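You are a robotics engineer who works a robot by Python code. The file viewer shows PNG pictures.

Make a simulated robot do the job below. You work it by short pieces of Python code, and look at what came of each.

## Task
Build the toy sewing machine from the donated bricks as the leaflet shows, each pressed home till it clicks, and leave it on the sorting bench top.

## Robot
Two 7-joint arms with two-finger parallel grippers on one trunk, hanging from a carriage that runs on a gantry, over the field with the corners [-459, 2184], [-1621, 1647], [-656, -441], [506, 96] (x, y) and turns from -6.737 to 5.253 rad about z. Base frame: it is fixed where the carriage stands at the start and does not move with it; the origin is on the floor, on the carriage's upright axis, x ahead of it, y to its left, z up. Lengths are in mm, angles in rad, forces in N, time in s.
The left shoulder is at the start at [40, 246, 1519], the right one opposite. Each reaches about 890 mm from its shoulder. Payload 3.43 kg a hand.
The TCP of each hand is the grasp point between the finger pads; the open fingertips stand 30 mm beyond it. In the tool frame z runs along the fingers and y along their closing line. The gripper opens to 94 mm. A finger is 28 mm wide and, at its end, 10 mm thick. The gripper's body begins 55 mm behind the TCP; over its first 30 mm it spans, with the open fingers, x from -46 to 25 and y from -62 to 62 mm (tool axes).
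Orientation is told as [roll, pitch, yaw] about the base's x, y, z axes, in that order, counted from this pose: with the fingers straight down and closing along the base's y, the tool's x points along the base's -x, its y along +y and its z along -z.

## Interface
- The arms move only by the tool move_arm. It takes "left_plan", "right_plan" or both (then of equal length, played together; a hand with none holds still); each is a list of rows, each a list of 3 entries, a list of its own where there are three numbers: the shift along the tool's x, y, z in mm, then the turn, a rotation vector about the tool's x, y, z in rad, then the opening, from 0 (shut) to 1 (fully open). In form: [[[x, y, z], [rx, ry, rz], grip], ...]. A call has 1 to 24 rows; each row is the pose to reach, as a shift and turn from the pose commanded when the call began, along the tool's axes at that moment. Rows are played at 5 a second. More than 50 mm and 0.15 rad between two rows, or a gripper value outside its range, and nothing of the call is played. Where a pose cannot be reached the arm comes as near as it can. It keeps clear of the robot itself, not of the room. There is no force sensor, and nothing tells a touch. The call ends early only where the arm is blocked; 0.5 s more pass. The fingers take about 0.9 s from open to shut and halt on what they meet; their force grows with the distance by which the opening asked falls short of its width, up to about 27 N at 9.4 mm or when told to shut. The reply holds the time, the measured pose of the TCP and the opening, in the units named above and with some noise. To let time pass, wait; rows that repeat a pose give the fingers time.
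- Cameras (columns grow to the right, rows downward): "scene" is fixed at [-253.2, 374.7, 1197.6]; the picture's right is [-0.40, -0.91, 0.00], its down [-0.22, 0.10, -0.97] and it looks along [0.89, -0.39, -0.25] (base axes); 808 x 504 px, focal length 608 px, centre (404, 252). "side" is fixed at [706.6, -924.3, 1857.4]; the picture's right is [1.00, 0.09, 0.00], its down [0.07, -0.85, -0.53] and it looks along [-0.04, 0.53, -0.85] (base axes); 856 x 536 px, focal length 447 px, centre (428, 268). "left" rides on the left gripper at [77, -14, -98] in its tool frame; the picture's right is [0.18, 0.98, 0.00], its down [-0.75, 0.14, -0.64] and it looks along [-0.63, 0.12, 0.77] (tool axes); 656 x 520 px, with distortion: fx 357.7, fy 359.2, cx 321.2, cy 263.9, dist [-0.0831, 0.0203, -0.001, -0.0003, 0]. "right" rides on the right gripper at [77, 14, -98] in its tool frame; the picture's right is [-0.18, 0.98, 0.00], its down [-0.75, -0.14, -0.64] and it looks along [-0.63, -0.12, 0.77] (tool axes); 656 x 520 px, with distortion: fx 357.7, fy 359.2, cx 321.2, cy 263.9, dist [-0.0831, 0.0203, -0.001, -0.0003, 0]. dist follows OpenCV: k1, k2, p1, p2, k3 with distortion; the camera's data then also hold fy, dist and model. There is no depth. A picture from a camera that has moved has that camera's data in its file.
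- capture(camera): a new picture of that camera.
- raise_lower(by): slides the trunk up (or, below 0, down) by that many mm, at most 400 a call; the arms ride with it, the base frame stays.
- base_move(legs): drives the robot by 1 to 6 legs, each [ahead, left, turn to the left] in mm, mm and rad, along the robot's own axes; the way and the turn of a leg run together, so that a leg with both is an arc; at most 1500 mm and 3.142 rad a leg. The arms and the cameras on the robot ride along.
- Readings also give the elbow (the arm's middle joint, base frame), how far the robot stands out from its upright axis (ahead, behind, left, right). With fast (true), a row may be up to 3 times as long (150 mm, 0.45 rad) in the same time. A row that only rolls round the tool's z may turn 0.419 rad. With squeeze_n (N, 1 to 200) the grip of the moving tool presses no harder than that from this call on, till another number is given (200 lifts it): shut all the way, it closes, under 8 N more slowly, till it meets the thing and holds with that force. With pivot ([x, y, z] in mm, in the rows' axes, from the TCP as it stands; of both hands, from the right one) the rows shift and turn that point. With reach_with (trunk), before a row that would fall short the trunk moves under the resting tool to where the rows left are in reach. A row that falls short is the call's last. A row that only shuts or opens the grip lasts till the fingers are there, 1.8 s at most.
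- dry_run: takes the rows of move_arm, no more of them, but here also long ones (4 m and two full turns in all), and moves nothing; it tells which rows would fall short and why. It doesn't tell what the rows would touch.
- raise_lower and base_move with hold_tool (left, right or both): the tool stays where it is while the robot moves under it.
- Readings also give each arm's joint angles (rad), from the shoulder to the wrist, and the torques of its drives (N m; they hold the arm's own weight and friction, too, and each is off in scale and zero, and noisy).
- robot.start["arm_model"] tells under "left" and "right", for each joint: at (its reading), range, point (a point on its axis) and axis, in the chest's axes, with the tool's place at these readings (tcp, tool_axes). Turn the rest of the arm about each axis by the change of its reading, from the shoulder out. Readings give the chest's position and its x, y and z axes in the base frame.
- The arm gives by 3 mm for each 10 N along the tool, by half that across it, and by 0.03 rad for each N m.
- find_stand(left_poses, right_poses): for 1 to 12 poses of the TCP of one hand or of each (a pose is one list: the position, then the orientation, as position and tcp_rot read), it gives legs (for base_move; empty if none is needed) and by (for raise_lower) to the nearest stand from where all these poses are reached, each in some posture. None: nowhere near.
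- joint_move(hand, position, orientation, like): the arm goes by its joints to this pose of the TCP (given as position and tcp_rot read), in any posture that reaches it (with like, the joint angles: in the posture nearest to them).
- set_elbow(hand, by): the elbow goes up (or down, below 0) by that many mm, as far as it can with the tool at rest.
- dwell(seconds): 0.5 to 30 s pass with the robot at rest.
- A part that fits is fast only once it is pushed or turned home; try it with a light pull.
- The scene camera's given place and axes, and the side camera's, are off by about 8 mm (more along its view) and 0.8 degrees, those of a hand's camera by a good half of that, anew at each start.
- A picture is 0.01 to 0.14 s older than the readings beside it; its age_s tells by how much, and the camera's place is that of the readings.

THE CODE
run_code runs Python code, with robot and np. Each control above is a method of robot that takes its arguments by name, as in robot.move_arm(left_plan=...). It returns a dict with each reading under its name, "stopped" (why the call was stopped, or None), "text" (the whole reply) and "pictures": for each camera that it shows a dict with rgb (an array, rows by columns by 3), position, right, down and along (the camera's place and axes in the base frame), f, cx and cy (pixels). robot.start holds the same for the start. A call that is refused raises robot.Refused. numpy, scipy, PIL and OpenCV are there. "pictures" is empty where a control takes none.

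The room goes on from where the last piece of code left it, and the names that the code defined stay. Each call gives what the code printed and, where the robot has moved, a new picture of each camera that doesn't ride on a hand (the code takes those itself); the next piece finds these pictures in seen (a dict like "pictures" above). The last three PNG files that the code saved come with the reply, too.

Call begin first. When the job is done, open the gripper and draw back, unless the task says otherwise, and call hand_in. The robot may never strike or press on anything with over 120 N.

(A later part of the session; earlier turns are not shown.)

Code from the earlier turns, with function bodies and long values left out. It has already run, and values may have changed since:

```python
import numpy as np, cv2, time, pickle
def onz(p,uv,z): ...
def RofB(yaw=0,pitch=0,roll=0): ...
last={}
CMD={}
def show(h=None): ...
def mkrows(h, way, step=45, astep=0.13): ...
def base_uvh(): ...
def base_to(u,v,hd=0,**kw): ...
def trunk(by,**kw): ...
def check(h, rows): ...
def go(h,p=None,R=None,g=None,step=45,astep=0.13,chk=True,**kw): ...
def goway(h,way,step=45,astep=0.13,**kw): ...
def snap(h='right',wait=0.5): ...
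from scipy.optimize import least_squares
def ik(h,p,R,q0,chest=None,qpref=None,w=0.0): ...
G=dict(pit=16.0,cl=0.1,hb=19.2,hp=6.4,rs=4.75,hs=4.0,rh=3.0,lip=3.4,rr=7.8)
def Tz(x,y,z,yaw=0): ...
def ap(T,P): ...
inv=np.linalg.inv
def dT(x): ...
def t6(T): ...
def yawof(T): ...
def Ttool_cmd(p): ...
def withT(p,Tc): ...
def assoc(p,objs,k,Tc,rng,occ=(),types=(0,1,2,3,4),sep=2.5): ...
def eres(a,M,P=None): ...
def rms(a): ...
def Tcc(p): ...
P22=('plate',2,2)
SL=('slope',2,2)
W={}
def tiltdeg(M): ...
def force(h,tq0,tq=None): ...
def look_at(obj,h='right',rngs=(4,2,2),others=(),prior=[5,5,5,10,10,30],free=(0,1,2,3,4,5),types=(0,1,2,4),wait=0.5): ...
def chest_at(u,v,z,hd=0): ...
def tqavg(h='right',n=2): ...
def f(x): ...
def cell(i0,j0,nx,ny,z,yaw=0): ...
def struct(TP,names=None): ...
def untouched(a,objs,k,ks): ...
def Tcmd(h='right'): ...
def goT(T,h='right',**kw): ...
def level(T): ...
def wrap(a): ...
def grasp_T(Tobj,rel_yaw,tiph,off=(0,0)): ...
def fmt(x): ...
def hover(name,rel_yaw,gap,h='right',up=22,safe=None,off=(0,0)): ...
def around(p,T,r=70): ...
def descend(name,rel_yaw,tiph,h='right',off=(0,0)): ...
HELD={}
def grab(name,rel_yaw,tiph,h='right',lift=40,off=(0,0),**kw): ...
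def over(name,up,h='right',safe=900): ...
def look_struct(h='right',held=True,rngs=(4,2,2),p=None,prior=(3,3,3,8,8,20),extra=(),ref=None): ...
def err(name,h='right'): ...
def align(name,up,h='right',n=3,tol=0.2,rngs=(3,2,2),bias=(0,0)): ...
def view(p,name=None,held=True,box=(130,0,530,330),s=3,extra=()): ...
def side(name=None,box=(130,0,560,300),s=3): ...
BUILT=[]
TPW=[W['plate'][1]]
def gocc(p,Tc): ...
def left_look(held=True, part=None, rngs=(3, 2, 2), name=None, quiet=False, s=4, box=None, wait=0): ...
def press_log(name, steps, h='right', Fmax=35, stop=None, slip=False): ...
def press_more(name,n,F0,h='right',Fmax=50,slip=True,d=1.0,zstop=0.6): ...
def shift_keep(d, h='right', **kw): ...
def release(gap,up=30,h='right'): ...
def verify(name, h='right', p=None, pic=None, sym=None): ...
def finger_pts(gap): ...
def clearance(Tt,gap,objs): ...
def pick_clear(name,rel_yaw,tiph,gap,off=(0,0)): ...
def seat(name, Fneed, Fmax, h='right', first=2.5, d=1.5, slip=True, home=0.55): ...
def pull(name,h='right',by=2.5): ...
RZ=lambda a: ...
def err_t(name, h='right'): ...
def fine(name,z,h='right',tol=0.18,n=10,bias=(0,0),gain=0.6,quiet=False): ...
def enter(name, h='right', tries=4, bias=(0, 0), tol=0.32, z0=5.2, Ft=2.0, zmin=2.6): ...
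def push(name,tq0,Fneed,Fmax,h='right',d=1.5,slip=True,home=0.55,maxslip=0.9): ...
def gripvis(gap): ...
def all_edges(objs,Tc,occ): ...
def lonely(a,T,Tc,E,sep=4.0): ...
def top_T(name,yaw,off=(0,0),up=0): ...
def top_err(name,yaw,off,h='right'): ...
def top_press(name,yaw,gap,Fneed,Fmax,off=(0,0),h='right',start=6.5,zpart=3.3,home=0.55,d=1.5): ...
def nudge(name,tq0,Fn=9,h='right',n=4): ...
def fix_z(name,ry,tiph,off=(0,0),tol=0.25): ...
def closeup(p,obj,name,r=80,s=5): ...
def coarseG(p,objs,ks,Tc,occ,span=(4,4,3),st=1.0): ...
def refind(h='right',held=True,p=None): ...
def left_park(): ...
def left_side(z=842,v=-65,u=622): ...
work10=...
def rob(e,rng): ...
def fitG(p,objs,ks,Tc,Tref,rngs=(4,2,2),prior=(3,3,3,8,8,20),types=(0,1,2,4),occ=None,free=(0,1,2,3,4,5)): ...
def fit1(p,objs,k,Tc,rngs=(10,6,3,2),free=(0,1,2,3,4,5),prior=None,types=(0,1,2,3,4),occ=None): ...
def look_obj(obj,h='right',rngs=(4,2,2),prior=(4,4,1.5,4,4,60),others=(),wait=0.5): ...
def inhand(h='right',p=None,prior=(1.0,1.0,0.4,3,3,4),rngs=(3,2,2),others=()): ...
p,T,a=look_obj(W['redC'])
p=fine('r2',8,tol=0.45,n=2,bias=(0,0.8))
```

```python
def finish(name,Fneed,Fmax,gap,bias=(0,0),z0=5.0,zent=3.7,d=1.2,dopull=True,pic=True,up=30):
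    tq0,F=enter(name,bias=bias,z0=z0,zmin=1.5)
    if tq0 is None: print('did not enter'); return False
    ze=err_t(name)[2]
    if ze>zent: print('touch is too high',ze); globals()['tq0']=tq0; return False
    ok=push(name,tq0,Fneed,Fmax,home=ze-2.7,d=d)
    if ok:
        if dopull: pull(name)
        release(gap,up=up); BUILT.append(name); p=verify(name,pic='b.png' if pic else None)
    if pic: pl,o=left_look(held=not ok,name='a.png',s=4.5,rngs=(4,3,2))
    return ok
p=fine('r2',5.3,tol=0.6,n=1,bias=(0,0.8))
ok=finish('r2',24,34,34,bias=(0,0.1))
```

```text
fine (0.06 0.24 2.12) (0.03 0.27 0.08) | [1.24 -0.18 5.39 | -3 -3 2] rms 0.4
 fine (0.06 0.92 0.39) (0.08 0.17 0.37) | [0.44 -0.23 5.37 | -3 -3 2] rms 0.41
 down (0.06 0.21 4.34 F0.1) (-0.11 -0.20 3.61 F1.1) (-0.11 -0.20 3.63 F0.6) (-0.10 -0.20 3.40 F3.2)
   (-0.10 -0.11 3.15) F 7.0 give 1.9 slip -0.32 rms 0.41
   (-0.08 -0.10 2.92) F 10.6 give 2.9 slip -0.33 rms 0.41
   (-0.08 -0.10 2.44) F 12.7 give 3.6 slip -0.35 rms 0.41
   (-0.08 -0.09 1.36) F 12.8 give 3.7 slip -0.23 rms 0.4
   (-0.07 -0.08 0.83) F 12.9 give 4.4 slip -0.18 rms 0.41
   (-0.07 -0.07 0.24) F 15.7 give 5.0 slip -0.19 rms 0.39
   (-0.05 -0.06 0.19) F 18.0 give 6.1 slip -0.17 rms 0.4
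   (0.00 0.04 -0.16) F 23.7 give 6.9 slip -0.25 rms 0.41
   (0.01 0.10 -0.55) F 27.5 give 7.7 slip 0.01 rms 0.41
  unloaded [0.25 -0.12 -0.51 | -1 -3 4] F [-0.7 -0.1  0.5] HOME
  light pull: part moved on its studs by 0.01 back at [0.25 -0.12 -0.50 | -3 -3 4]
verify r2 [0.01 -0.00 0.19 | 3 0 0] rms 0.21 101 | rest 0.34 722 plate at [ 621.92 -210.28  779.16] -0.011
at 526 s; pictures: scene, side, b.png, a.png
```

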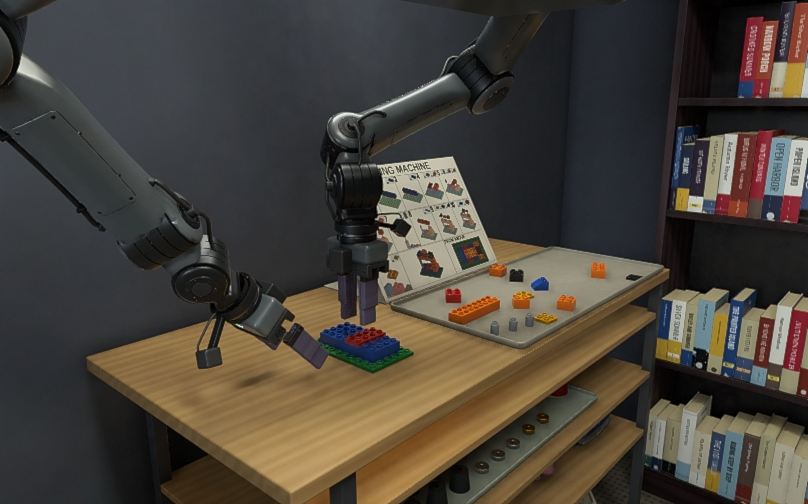

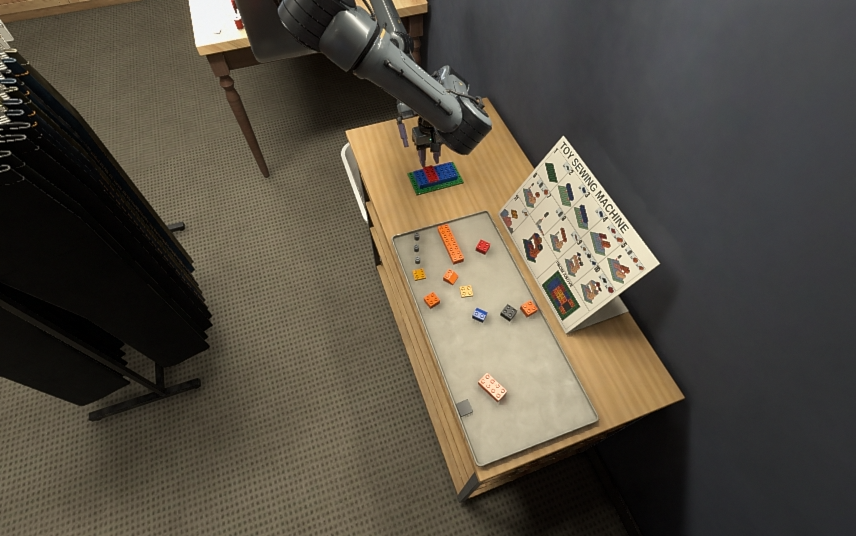

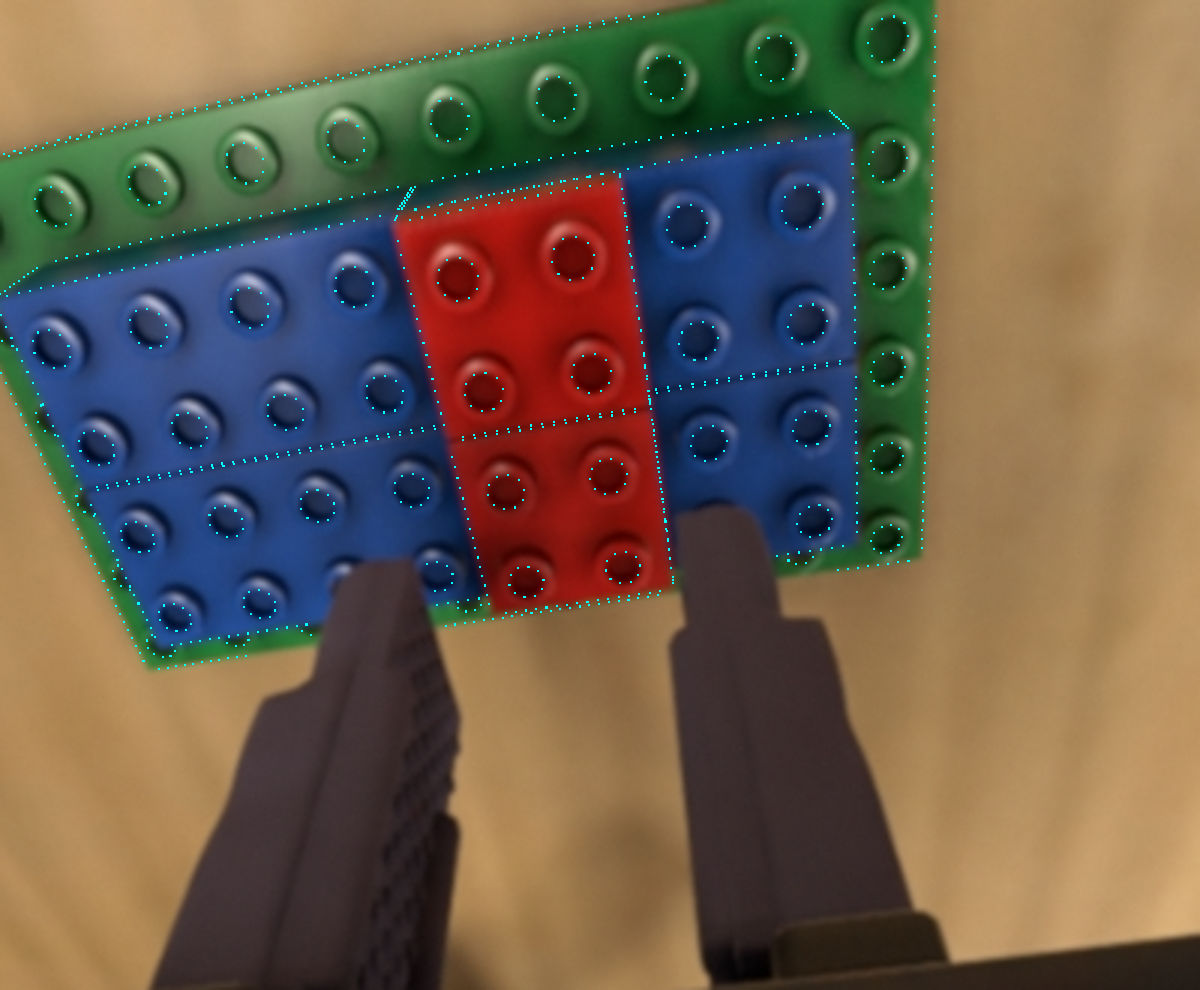

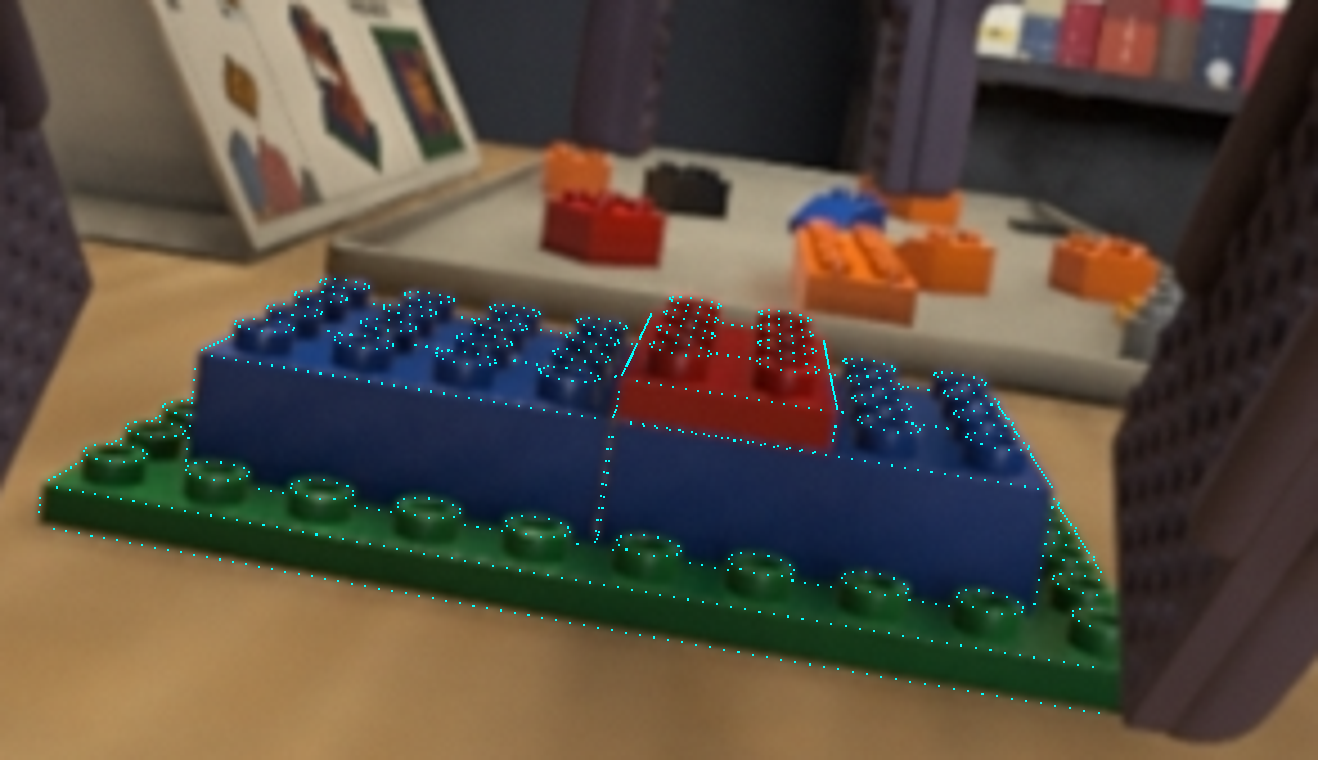

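```python
ok=top_press('r2',np.pi/2,5,26,34,start=3,d=2.0)
left_park()
goway('right',[([CMD['right'][0][0],CMD['right'][0][1],900],None,46/94),([540,-500,900],RofB(1.0),None),([520,-720,900],RofB(0.5),None)])
trunk(-150,hold_tool='right'); show(); print(base_uvh(),last['chest position'])
for ry in (0,np.pi):
    tg=grasp_T(level(W['or24'][1]),ry,8)
    print(ry,pick_clear('or24',ry,8,48),check('right',mkrows('right',[(tg[:3,3]+[0,0,60],tg[:3,:3],None),(tg[:3,3],None,None)])),ik('right',tg[:3,3],tg[:3,:3],last['right_joint angles']))
```

```text
top start (0.61 -0.07 2.43) gap 5.2 rms 0.39
   (0.75 -0.05 0.39) F -0.5 give -0.0 rms 0.39
   (1.01 -0.09 0.05) F 2.8 give 1.6 rms 0.4
   (1.00 0.09 -0.04) F 11.8 give 3.6 rms 0.39
   (1.03 0.09 -0.07) F 17.8 give 5.6 rms 0.39
   (1.09 0.06 -0.09) F 24.9 give 7.5 rms 0.39
   (1.10 0.05 -0.11) F 32.4 give 9.5 rms 0.39
  HOME
left pos [599.28 201.32 931.8 ] rpy [-0.002, -0.751, -1.569] gap 94.1 cmd-meas [0. 0. 0.] q [1.555, 1.58, -2.114, 2.089, -0.75, 0.415, 0.468]
right pos [ 520.57 -720.86  902.  ] rpy [0.001, 0.001, 0.501] gap 46.0 cmd-meas [0. 0. 0.] q [0.775, 1.854, -1.442, 1.88, -0.897, 0.01, 1.117]
(np.float64(300.7467852618674), np.float64(-113.46352345424592), -0.0010000000000000009) [321.4, 20.4, 1297.2]
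0 (-1.14, [(28.7, 'tile'), (140.2, 'bluS'), (144.0, 'blk')]) every row is in reach (array([ 0.22,  1.49, -1.  ,  0.95, -0.86,  0.35,  2.27]), np.float64(0.0068513530104899354), np.float64(0.6043231233621702))
3.141592653589793 (2.0, [(28.7, 'tile'), (140.2, 'bluS'), (144.0, 'blk')]) every row is in reach (array([ 0.34,  1.5 , -1.15,  0.96, -0.84,  0.36, -0.85]), np.float64(0.0003460112106553337), np.float64(0.6285766570288712))
at 547 s; pictures: scene, side
```

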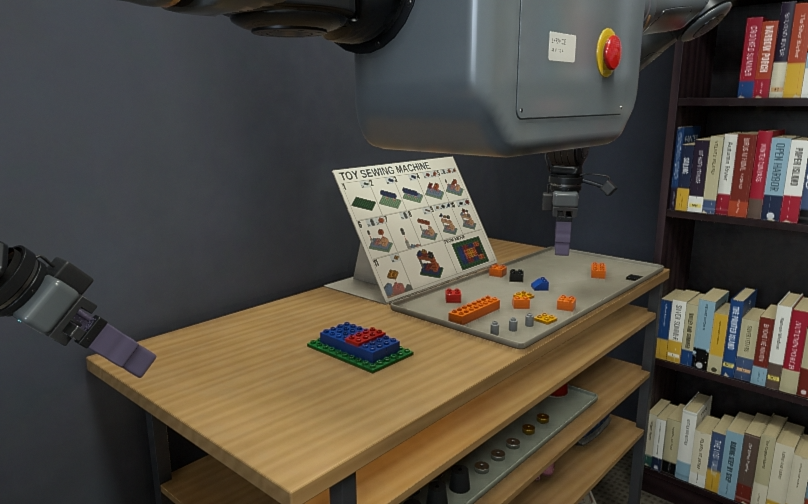

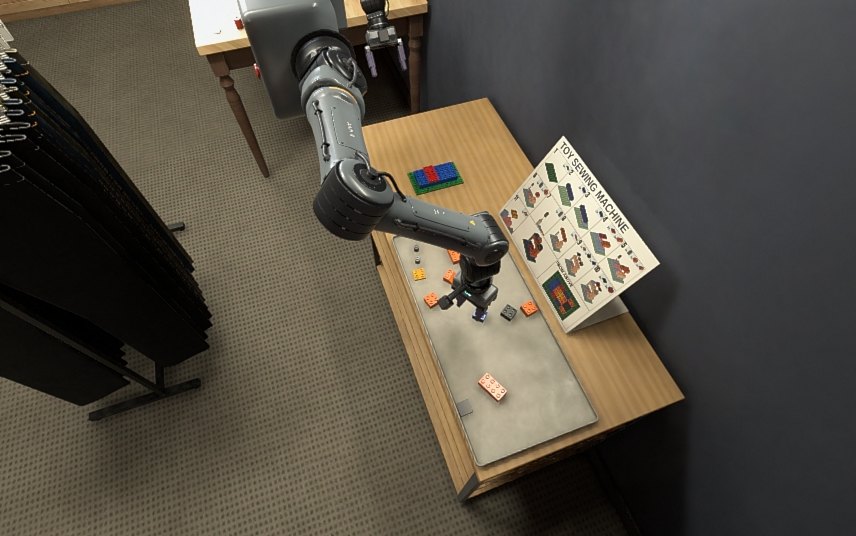

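```python
p=hover('or24',np.pi,48,safe=890)
p=descend('or24',np.pi,8.5); closeup(p,W['or24'],'c.png',r=110,s=3)
p=grab('or24',np.pi,8.5,lift=50); W.pop('or24')
go('right',[520,-720,890],RofB(np.pi/2),step=35)
trunk(150,hold_tool='right'); left_side()
HELD['sym']=RZ(np.pi)
over('o24',20); p=refind(); show('right')
p=align('o24',8,n=1)
p=fine('o24',7,tol=0.45,n=2)
view(p,'b.png'); pl,o=left_look(name='a.png',s=4.5,rngs=(4,3,2))
```

```text
hover or24 [ 511.34 -897.06  783.52] -1.134 moved [-0.65 -0.92 0.22 | -1 -2 3] rms 0.19 160
at grasp: tool off by [0.10 0.21 -0.40 | 0 0 3] rms 0.27 149
in hand vs ideal [-0.08 0.06 -0.24 | -0 -2 -0] rms 0.31 150 gap 30.8
 refind [-1. -1. -2.] rms 0.41 609 [ 620.25 -210.32  776.53] -0.01
right pos [ 670.65 -211.97  867.7 ] rpy [-0.004, -0.008, 1.556] gap 30.8 cmd-meas [-1.38  0.8  -2.57] q [0.806, 0.424, -1.508, 1.477, -1.176, -0.651, 0.906]
 align [0.41 1.13 23.72 | 8 6 -4] rms 0.41 611
 align [-0.75 -0.46 7.28 | 1 -0 -5] rms 0.44 546
 fine (-0.57 0.54 0.31) (-0.53 0.59 0.31) (0.21 -0.23 0.27) | [0.06 0.36 7.27 | 1 -1 -4] rms 0.43
 side view: part differs by [-0.34 0.01 0.32 | 1 4 -2] rms 0.71 227 | struct rms 0.55 893
at 574 s; pictures: scene, side, c.png, b.png, a.png
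```

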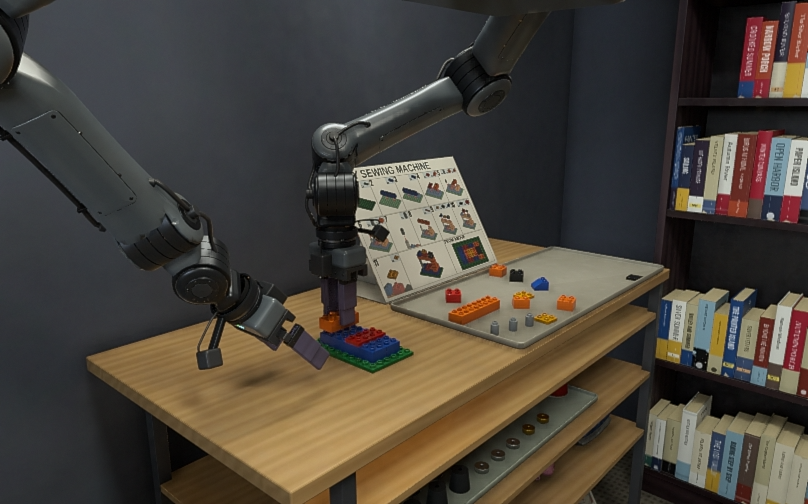

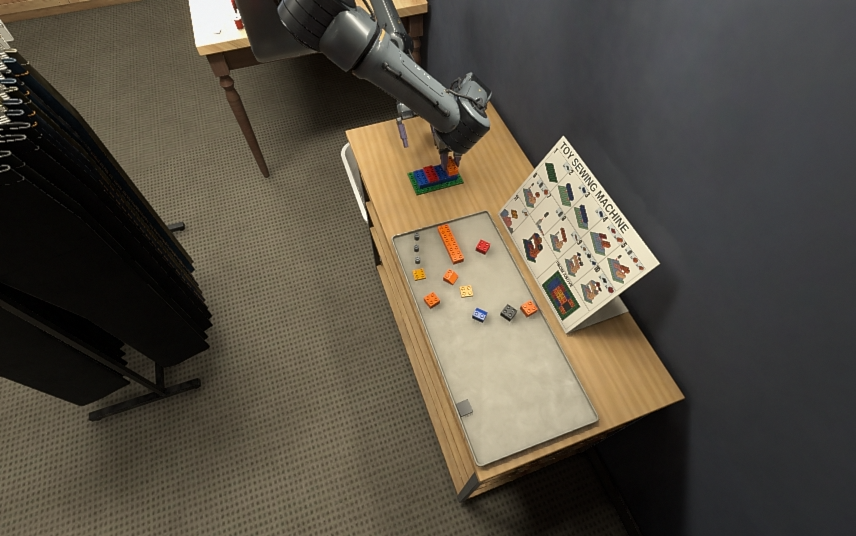

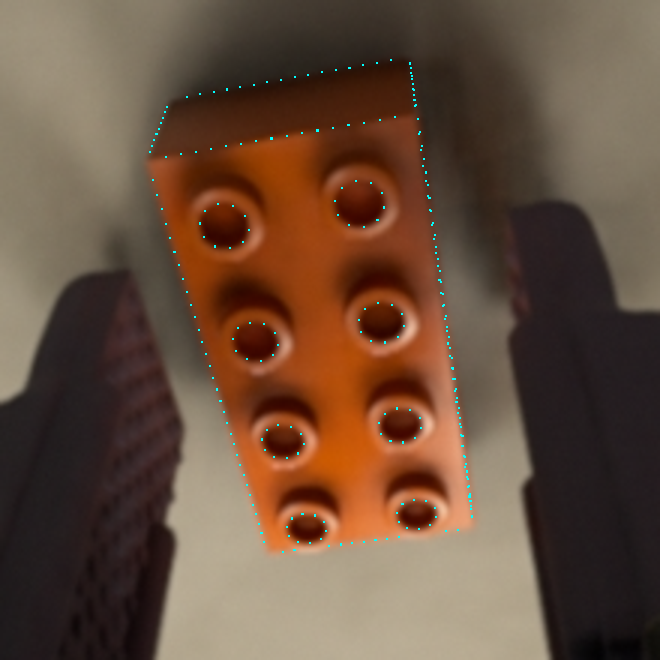

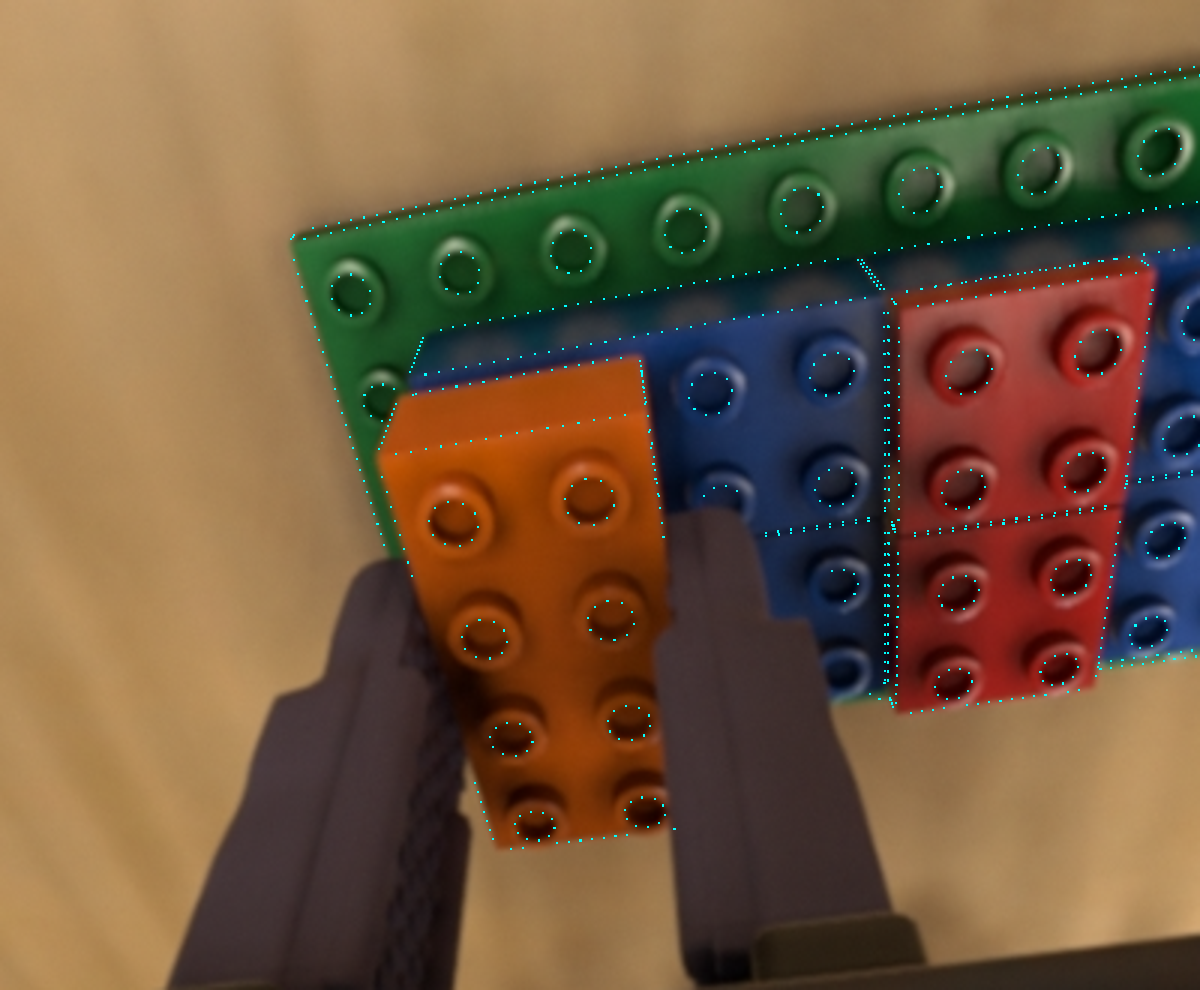

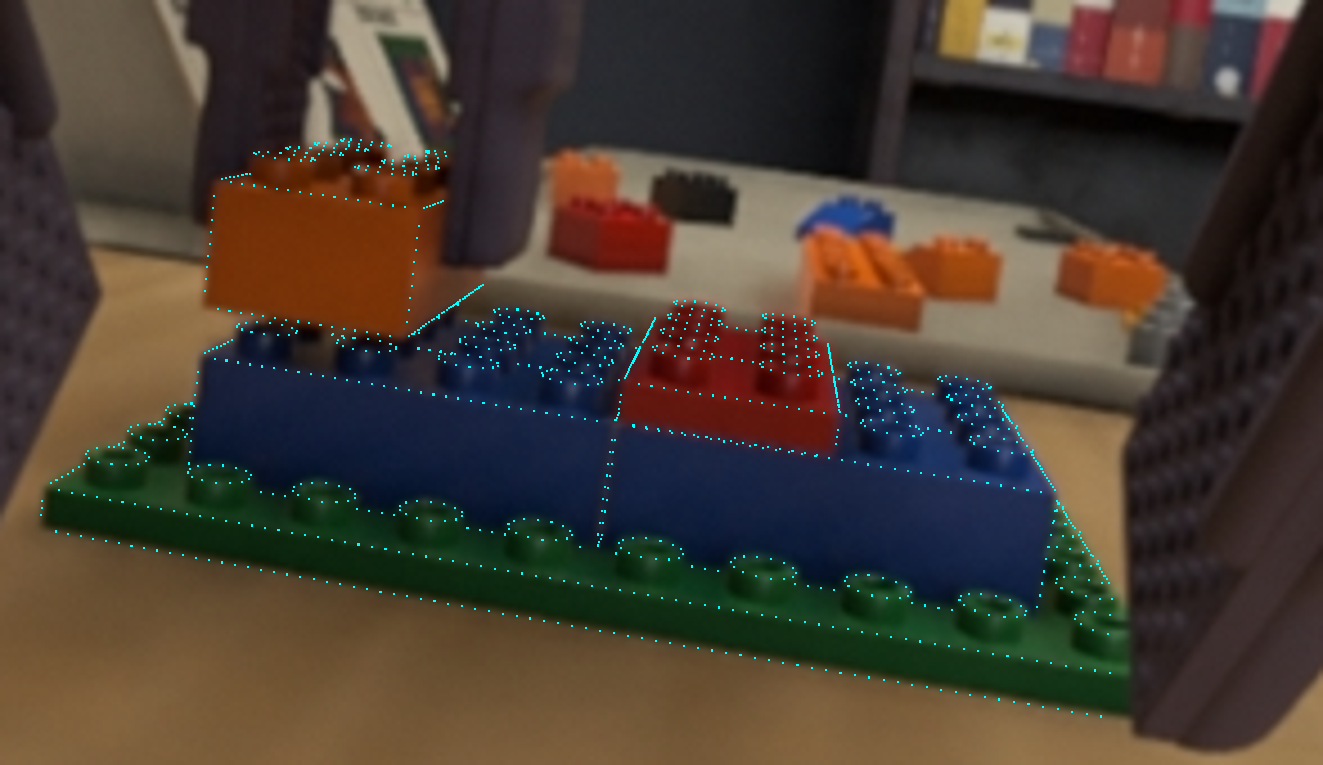

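```python
ok=finish('o24',36,43,48,d=1.5)
```

```text
fine (0.15 -0.19 2.26) (0.34 -0.19 -0.37) (0.43 -0.32 -0.37) (0.40 -0.30 -0.38) (-1.03 -0.26 -0.45) (-0.26 0.53 -0.45) (0.44 -0.37 0.50) (-0.27 0.58 -0.56) (0.44 -0.31 0.40) (0.41 -0.15 0.40) (-0.33 0.64 0.35) | [-0.81 -0.18 5.35 | 1 -0 -4] rms 0.44
 down (0.37 -0.16 4.28 F0.0) (0.43 -0.21 4.30 F0.0) (-0.10 -0.25 3.66 F1.7) (-0.09 -0.26 3.66 F2.0)
   (-0.10 -0.29 3.45) F 6.3 give 1.9 slip -0.25 rms 0.44
   (-0.09 -0.27 3.29) F 10.4 give 3.3 slip -0.26 rms 0.44
   (-0.10 -0.25 3.13) F 16.9 give 4.5 slip -0.27 rms 0.44
   (-0.08 -0.27 2.98) F 19.8 give 5.9 slip -0.27 rms 0.45
   (-0.07 -0.26 2.85) F 24.0 give 7.4 slip -0.26 rms 0.45
   (-0.03 -0.33 1.10) F 24.6 give 7.3 slip -0.33 rms 0.46
   (-0.06 -0.21 0.10) F 26.7 give 7.7 slip -0.28 rms 0.44
   (-0.05 -0.21 0.06) F 31.2 give 9.1 slip -0.26 rms 0.44
   (-0.12 -0.21 -0.10) F 37.2 give 10.6 slip -0.19 rms 0.45
  unloaded [0.03 0.00 -0.10 | -4 1 1] F [-0.5 -0.2 -0.3] HOME
  light pull: part moved on its studs by -0.00 back at [0.04 0.00 -0.10 | -4 2 1]
verify o24 [0.12 0.07 -0.26 | -2 -9 1] rms 0.24 278 | rest 0.35 641 plate at [ 620.23 -210.03  777.74] -0.011
at 603 s; pictures: scene, side, b.png, a.png
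```

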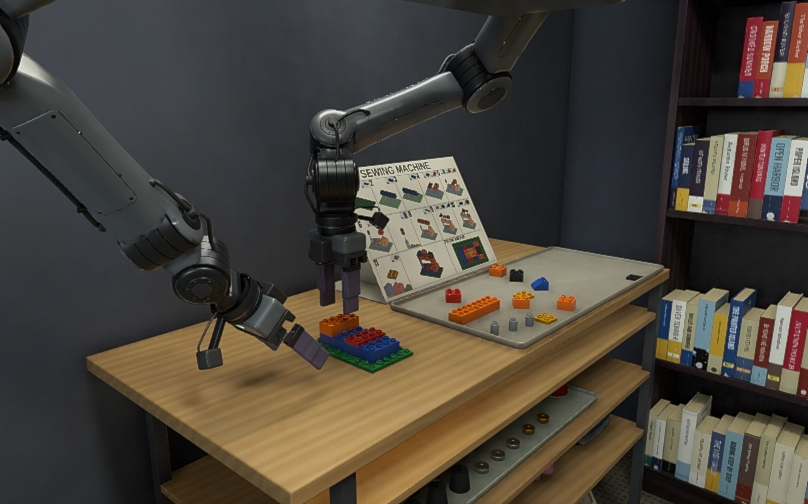

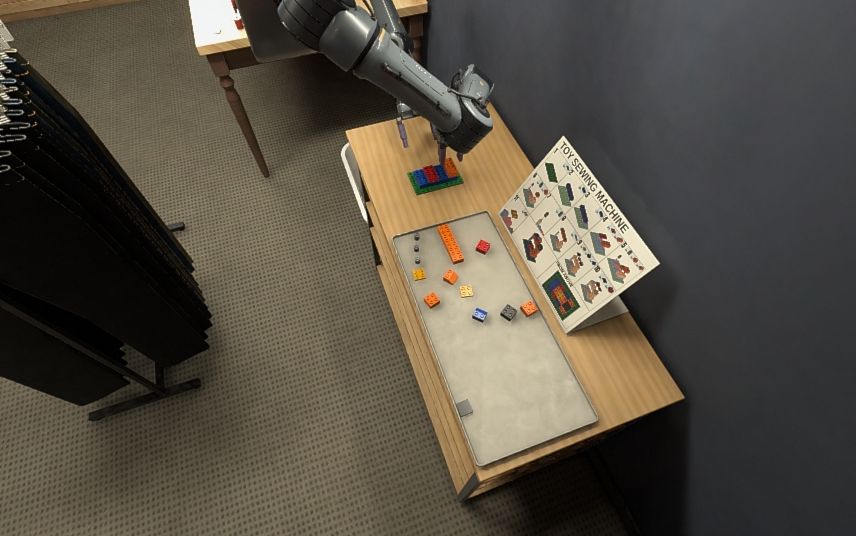

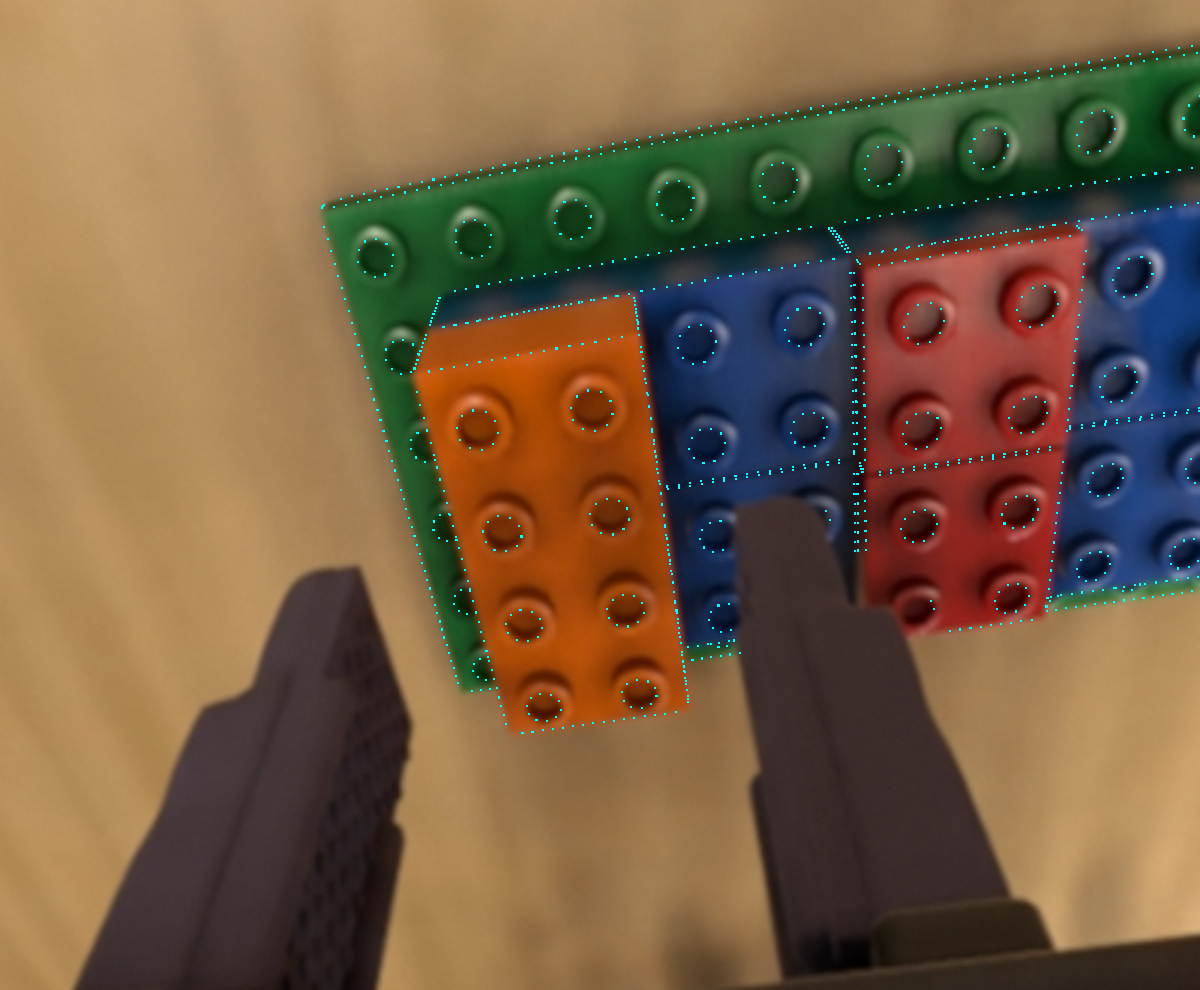

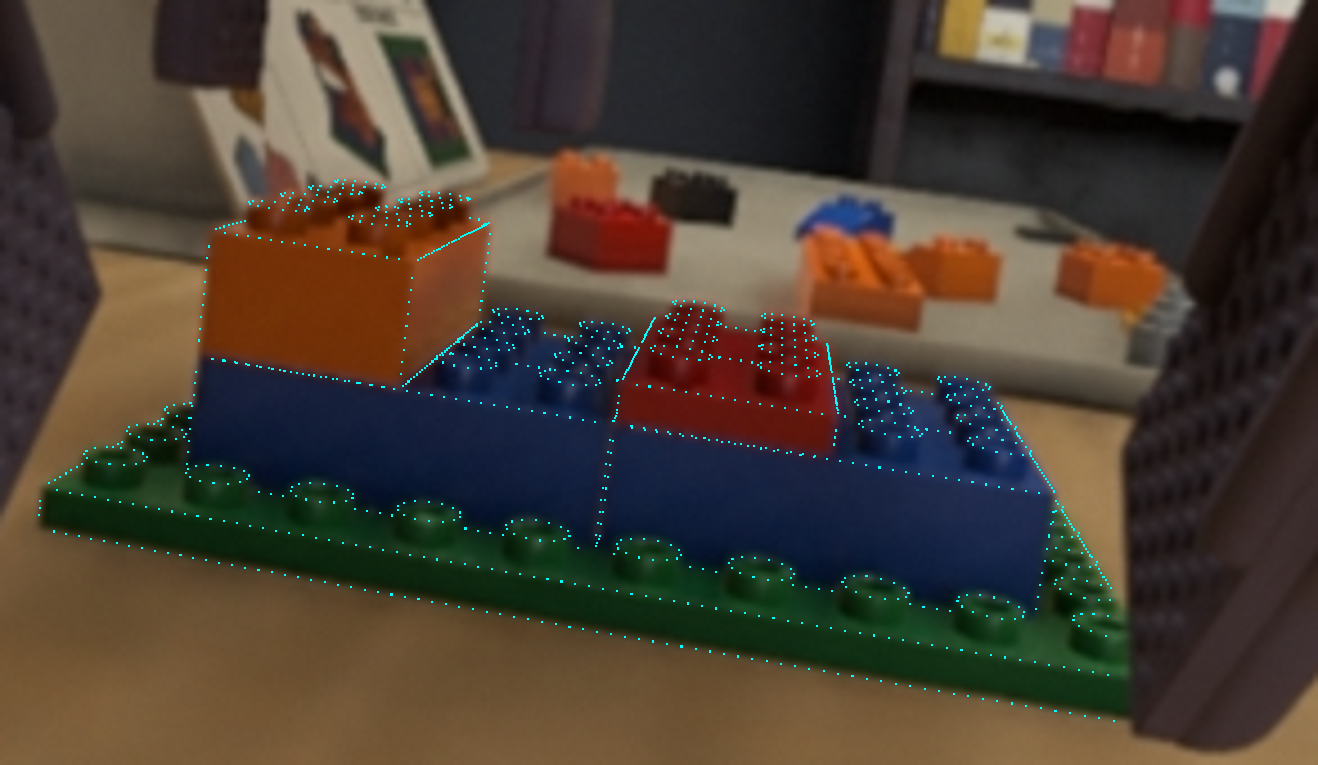

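```python
for n in W:
    if n!='plate': W[n]=(W[n][0],Tz(W[n][1][0,3],W[n][1][1,3],781.5,yawof(W[n][1])))
print(pick_clear('orS',0,8,46,off=(-1,0)))
p=hover('orS',0,46,off=(-1,0)); closeup(p,W['orS'],'c.png',r=90,s=4)
p=descend('orS',0,8,off=(-1,0))
p=grab('orS',0,8,lift=50,off=(-1,0)); W.pop('orS'); closeup(p,(SL,Tcmd()@HELD['M']),'d.png',r=90,s=4)
over('oS',34); p=refind(); show('right')
p=align('oS',27,n=1,bias=(-1.2,0))
view(p,'b.png'); pl,o=left_look(name='a.png',s=4.5,rngs=(4,3,2))
```

```text
(2.25, [(10.3, 'or28'), (22.3, 'yelB'), (30.8, 'or22a')])
hover orS [ 531.73 -575.68  782.99] 2.259 moved [-0.92 -0.09 1.49 | -1 -2 6] rms 0.39 81
at grasp: tool off by [-0.80 0.11 -0.33 | 0 0 -9] rms 0.4 100
in hand vs ideal [-0.65 -0.02 -0.47 | 1 -2 -3] rms 0.45 74 gap 30.4
 refind [ 1. -1. -1.] rms 0.39 528 [ 621.15 -210.75  777.27] -0.013
right pos [ 638.23 -209.43  878.5 ] rpy [-0.002, 0.005, -0.01] gap 30.4 cmd-meas [-2.24 -0.12 -2.  ] q [0.775, 0.445, -1.499, 1.59, -1.25, -0.703, 2.58]
 align [-0.25 1.02 34.34 | -6 10 2] rms 0.39 528
 align [-0.97 0.04 26.71 | -0 4 -6] rms 0.4 518
 side view: part differs by [-0.44 -0.01 0.61 | 0 -3 -0] rms 0.65 19 | struct rms 0.62 1066
at 620 s; pictures: scene, side, d.png, b.png, a.png
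```

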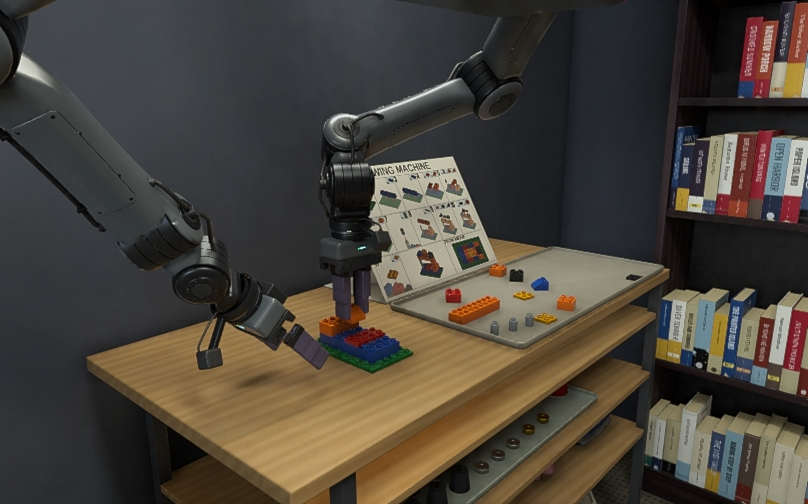

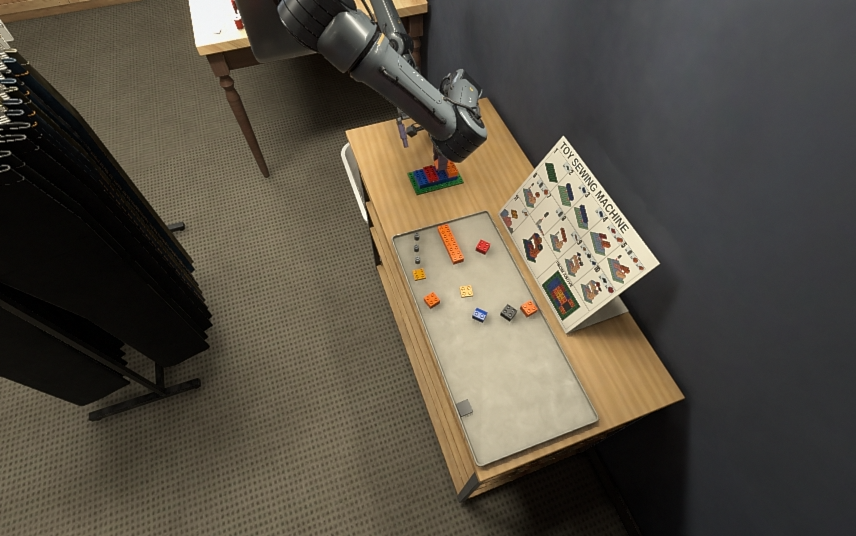

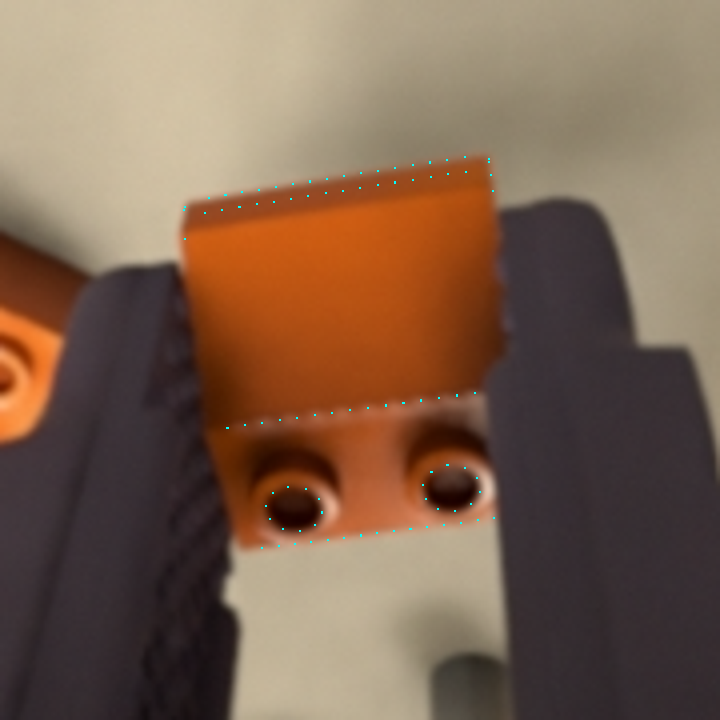

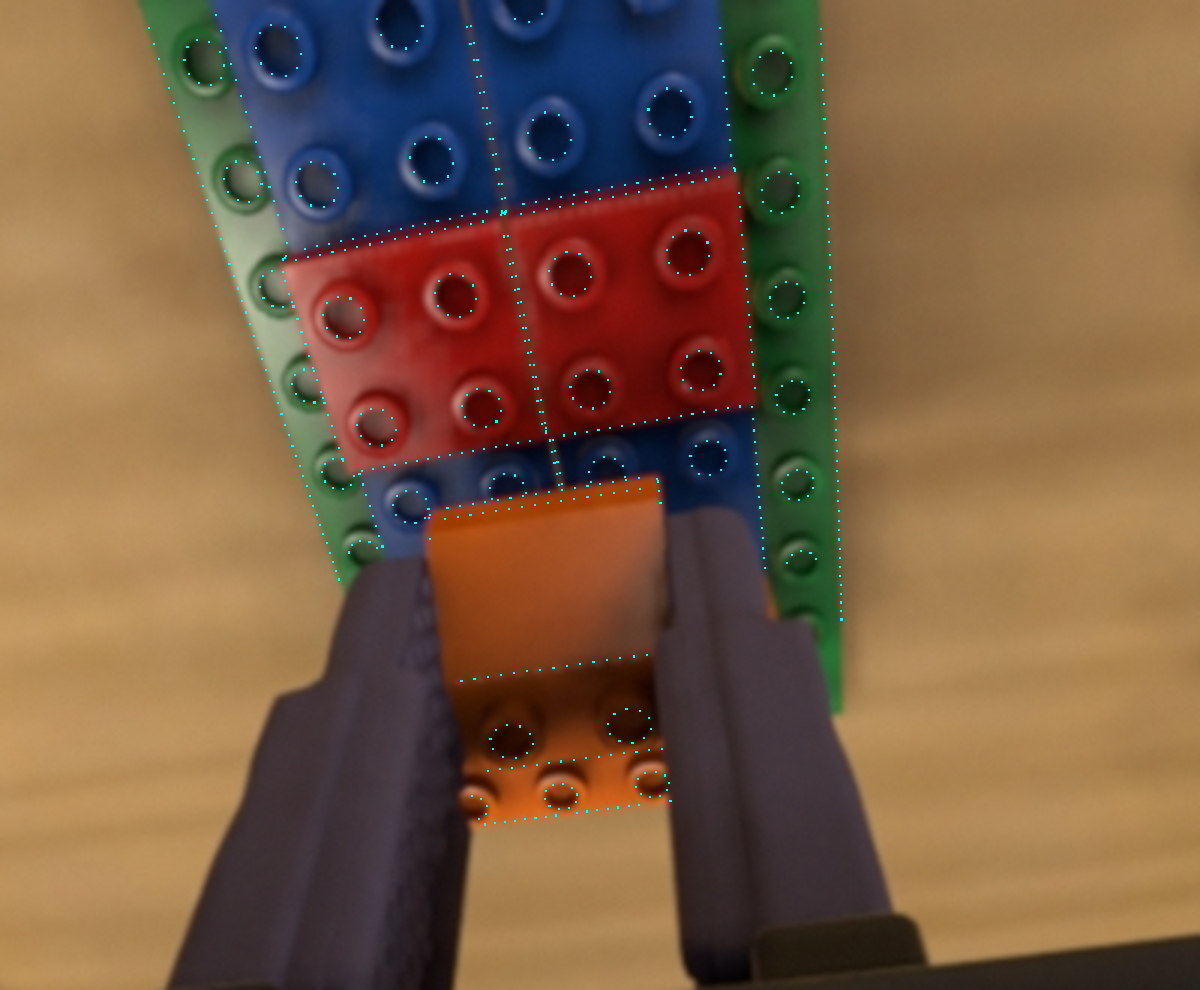

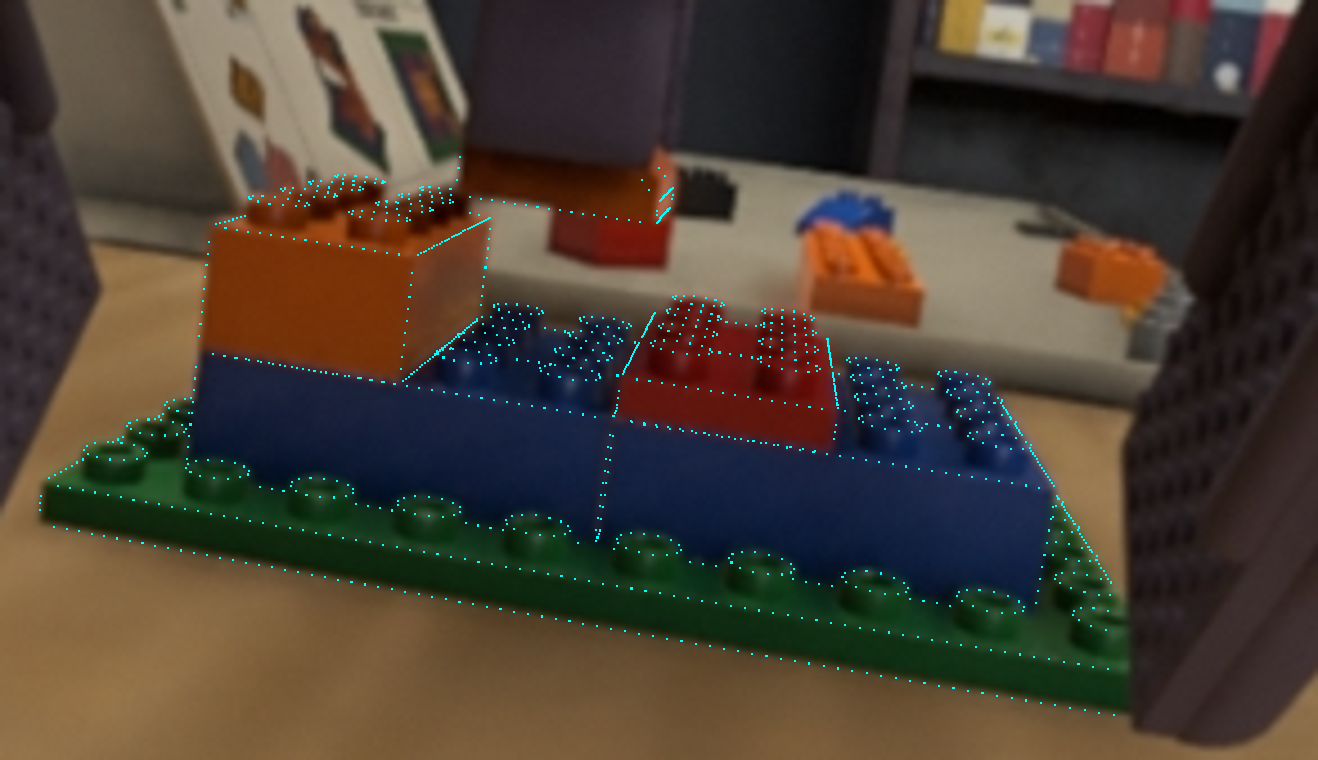

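```python
for lip in (4.8,5.5,6.0,6.4):
    G['lip']=lip; _,M=inhand(p=p,others=struct(TPW[0]))
G['lip']=6.0; _,M=inhand(p=p,others=struct(TPW[0])); HELD['M']=M
def slide_down(name,lean,h='right',bias=(0,0),Ft=2.0,zmin=2.0,n=14,dz=0.7):
    tq0=tqavg(h,2); log=[]; lean=np.array(lean,float)
    for i in range(n):
        e=err_t(name,h)-[bias[0],bias[1],0]; c=-0.4*e*(np.abs(e)>0.15)*(e[2]>4.4); c[:2]=np.where(lean!=0,lean*(e[2]>4.2),c[:2]); c[2]=-dz
        go(h,CMD[h][0]+TPW[0][:3,:3]@c,None,chk=False)
        p,a=look_struct(h,rngs=(3,2)); e=err_t(name,h)-[bias[0],bias[1],0]; F=force(h,tq0); log.append('(%.2f %.2f %.2f F%.1f)'%(e[0],e[1],e[2],F[2]))
        if F[2]>Ft or e[2]<zmin: break
    print(' down',' '.join(log)); return tq0,F
p=align('oS',25,n=1,bias=(-1.2,0),tol=0.5)
p=fine('oS',10,bias=(-1.0,0),tol=0.6,n=1)
p=fine('oS',9,bias=(0.1,0),tol=0.3,n=3)
tq0,F=slide_down('oS',(0.15,0))
p=snap(); view(p,'b.png'); pl,o=left_look(name='a.png',s=4.5,rngs=(4,3,2)); print(fmt(err('oS')))
```

```text
in hand vs ideal [-0.61 -0.02 -0.38 | 1 1 -4] rms 0.83 76 gap 30.4
in hand vs ideal [-0.57 -0.03 -0.42 | 1 2 -4] rms 0.8 79 gap 30.4
in hand vs ideal [-0.55 -0.03 -0.44 | 1 2 -5] rms 0.64 79 gap 30.4
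in hand vs ideal [-0.57 -0.03 -0.43 | 2 2 -5] rms 0.56 79 gap 30.4
in hand vs ideal [-0.55 -0.03 -0.44 | 1 2 -5] rms 0.64 79 gap 30.4
 align [-0.88 -0.02 26.75 | -0 8 -7] rms 0.39 516
 align [-1.50 -0.77 24.64 | 0 -5 2] rms 0.4 502
 fine (-0.67 -0.61 14.66) (0.08 0.19 0.25) | [-0.75 0.04 10.25 | 1 -6 2] rms 0.39
 fine (-0.90 0.20 1.33) (-0.99 0.24 0.29) (-0.93 0.19 0.32) (0.52 0.12 0.31) | [0.79 -0.03 9.31 | 1 -5 2] rms 0.4
 down (0.46 0.11 8.20 F0.1) (0.52 0.08 8.23 F0.2) (0.42 0.11 7.16 F-0.2) (0.34 0.12 6.09 F0.4) (0.47 -0.15 5.46 F-0.2) (0.48 -0.08 5.46 F0.2) (0.57 0.55 4.42 F0.1) (0.17 0.05 3.44 F0.7) (0.16 0.05 3.08 F3.0)
 side view: part differs by [-1.90 0.00 -0.05 | -0 -3 -0] rms 0.72 12 | struct rms 0.6 1030
[0.34 -0.10 3.08 | 1 -7 1]
at 637 s; pictures: scene, side, b.png, a.png
```

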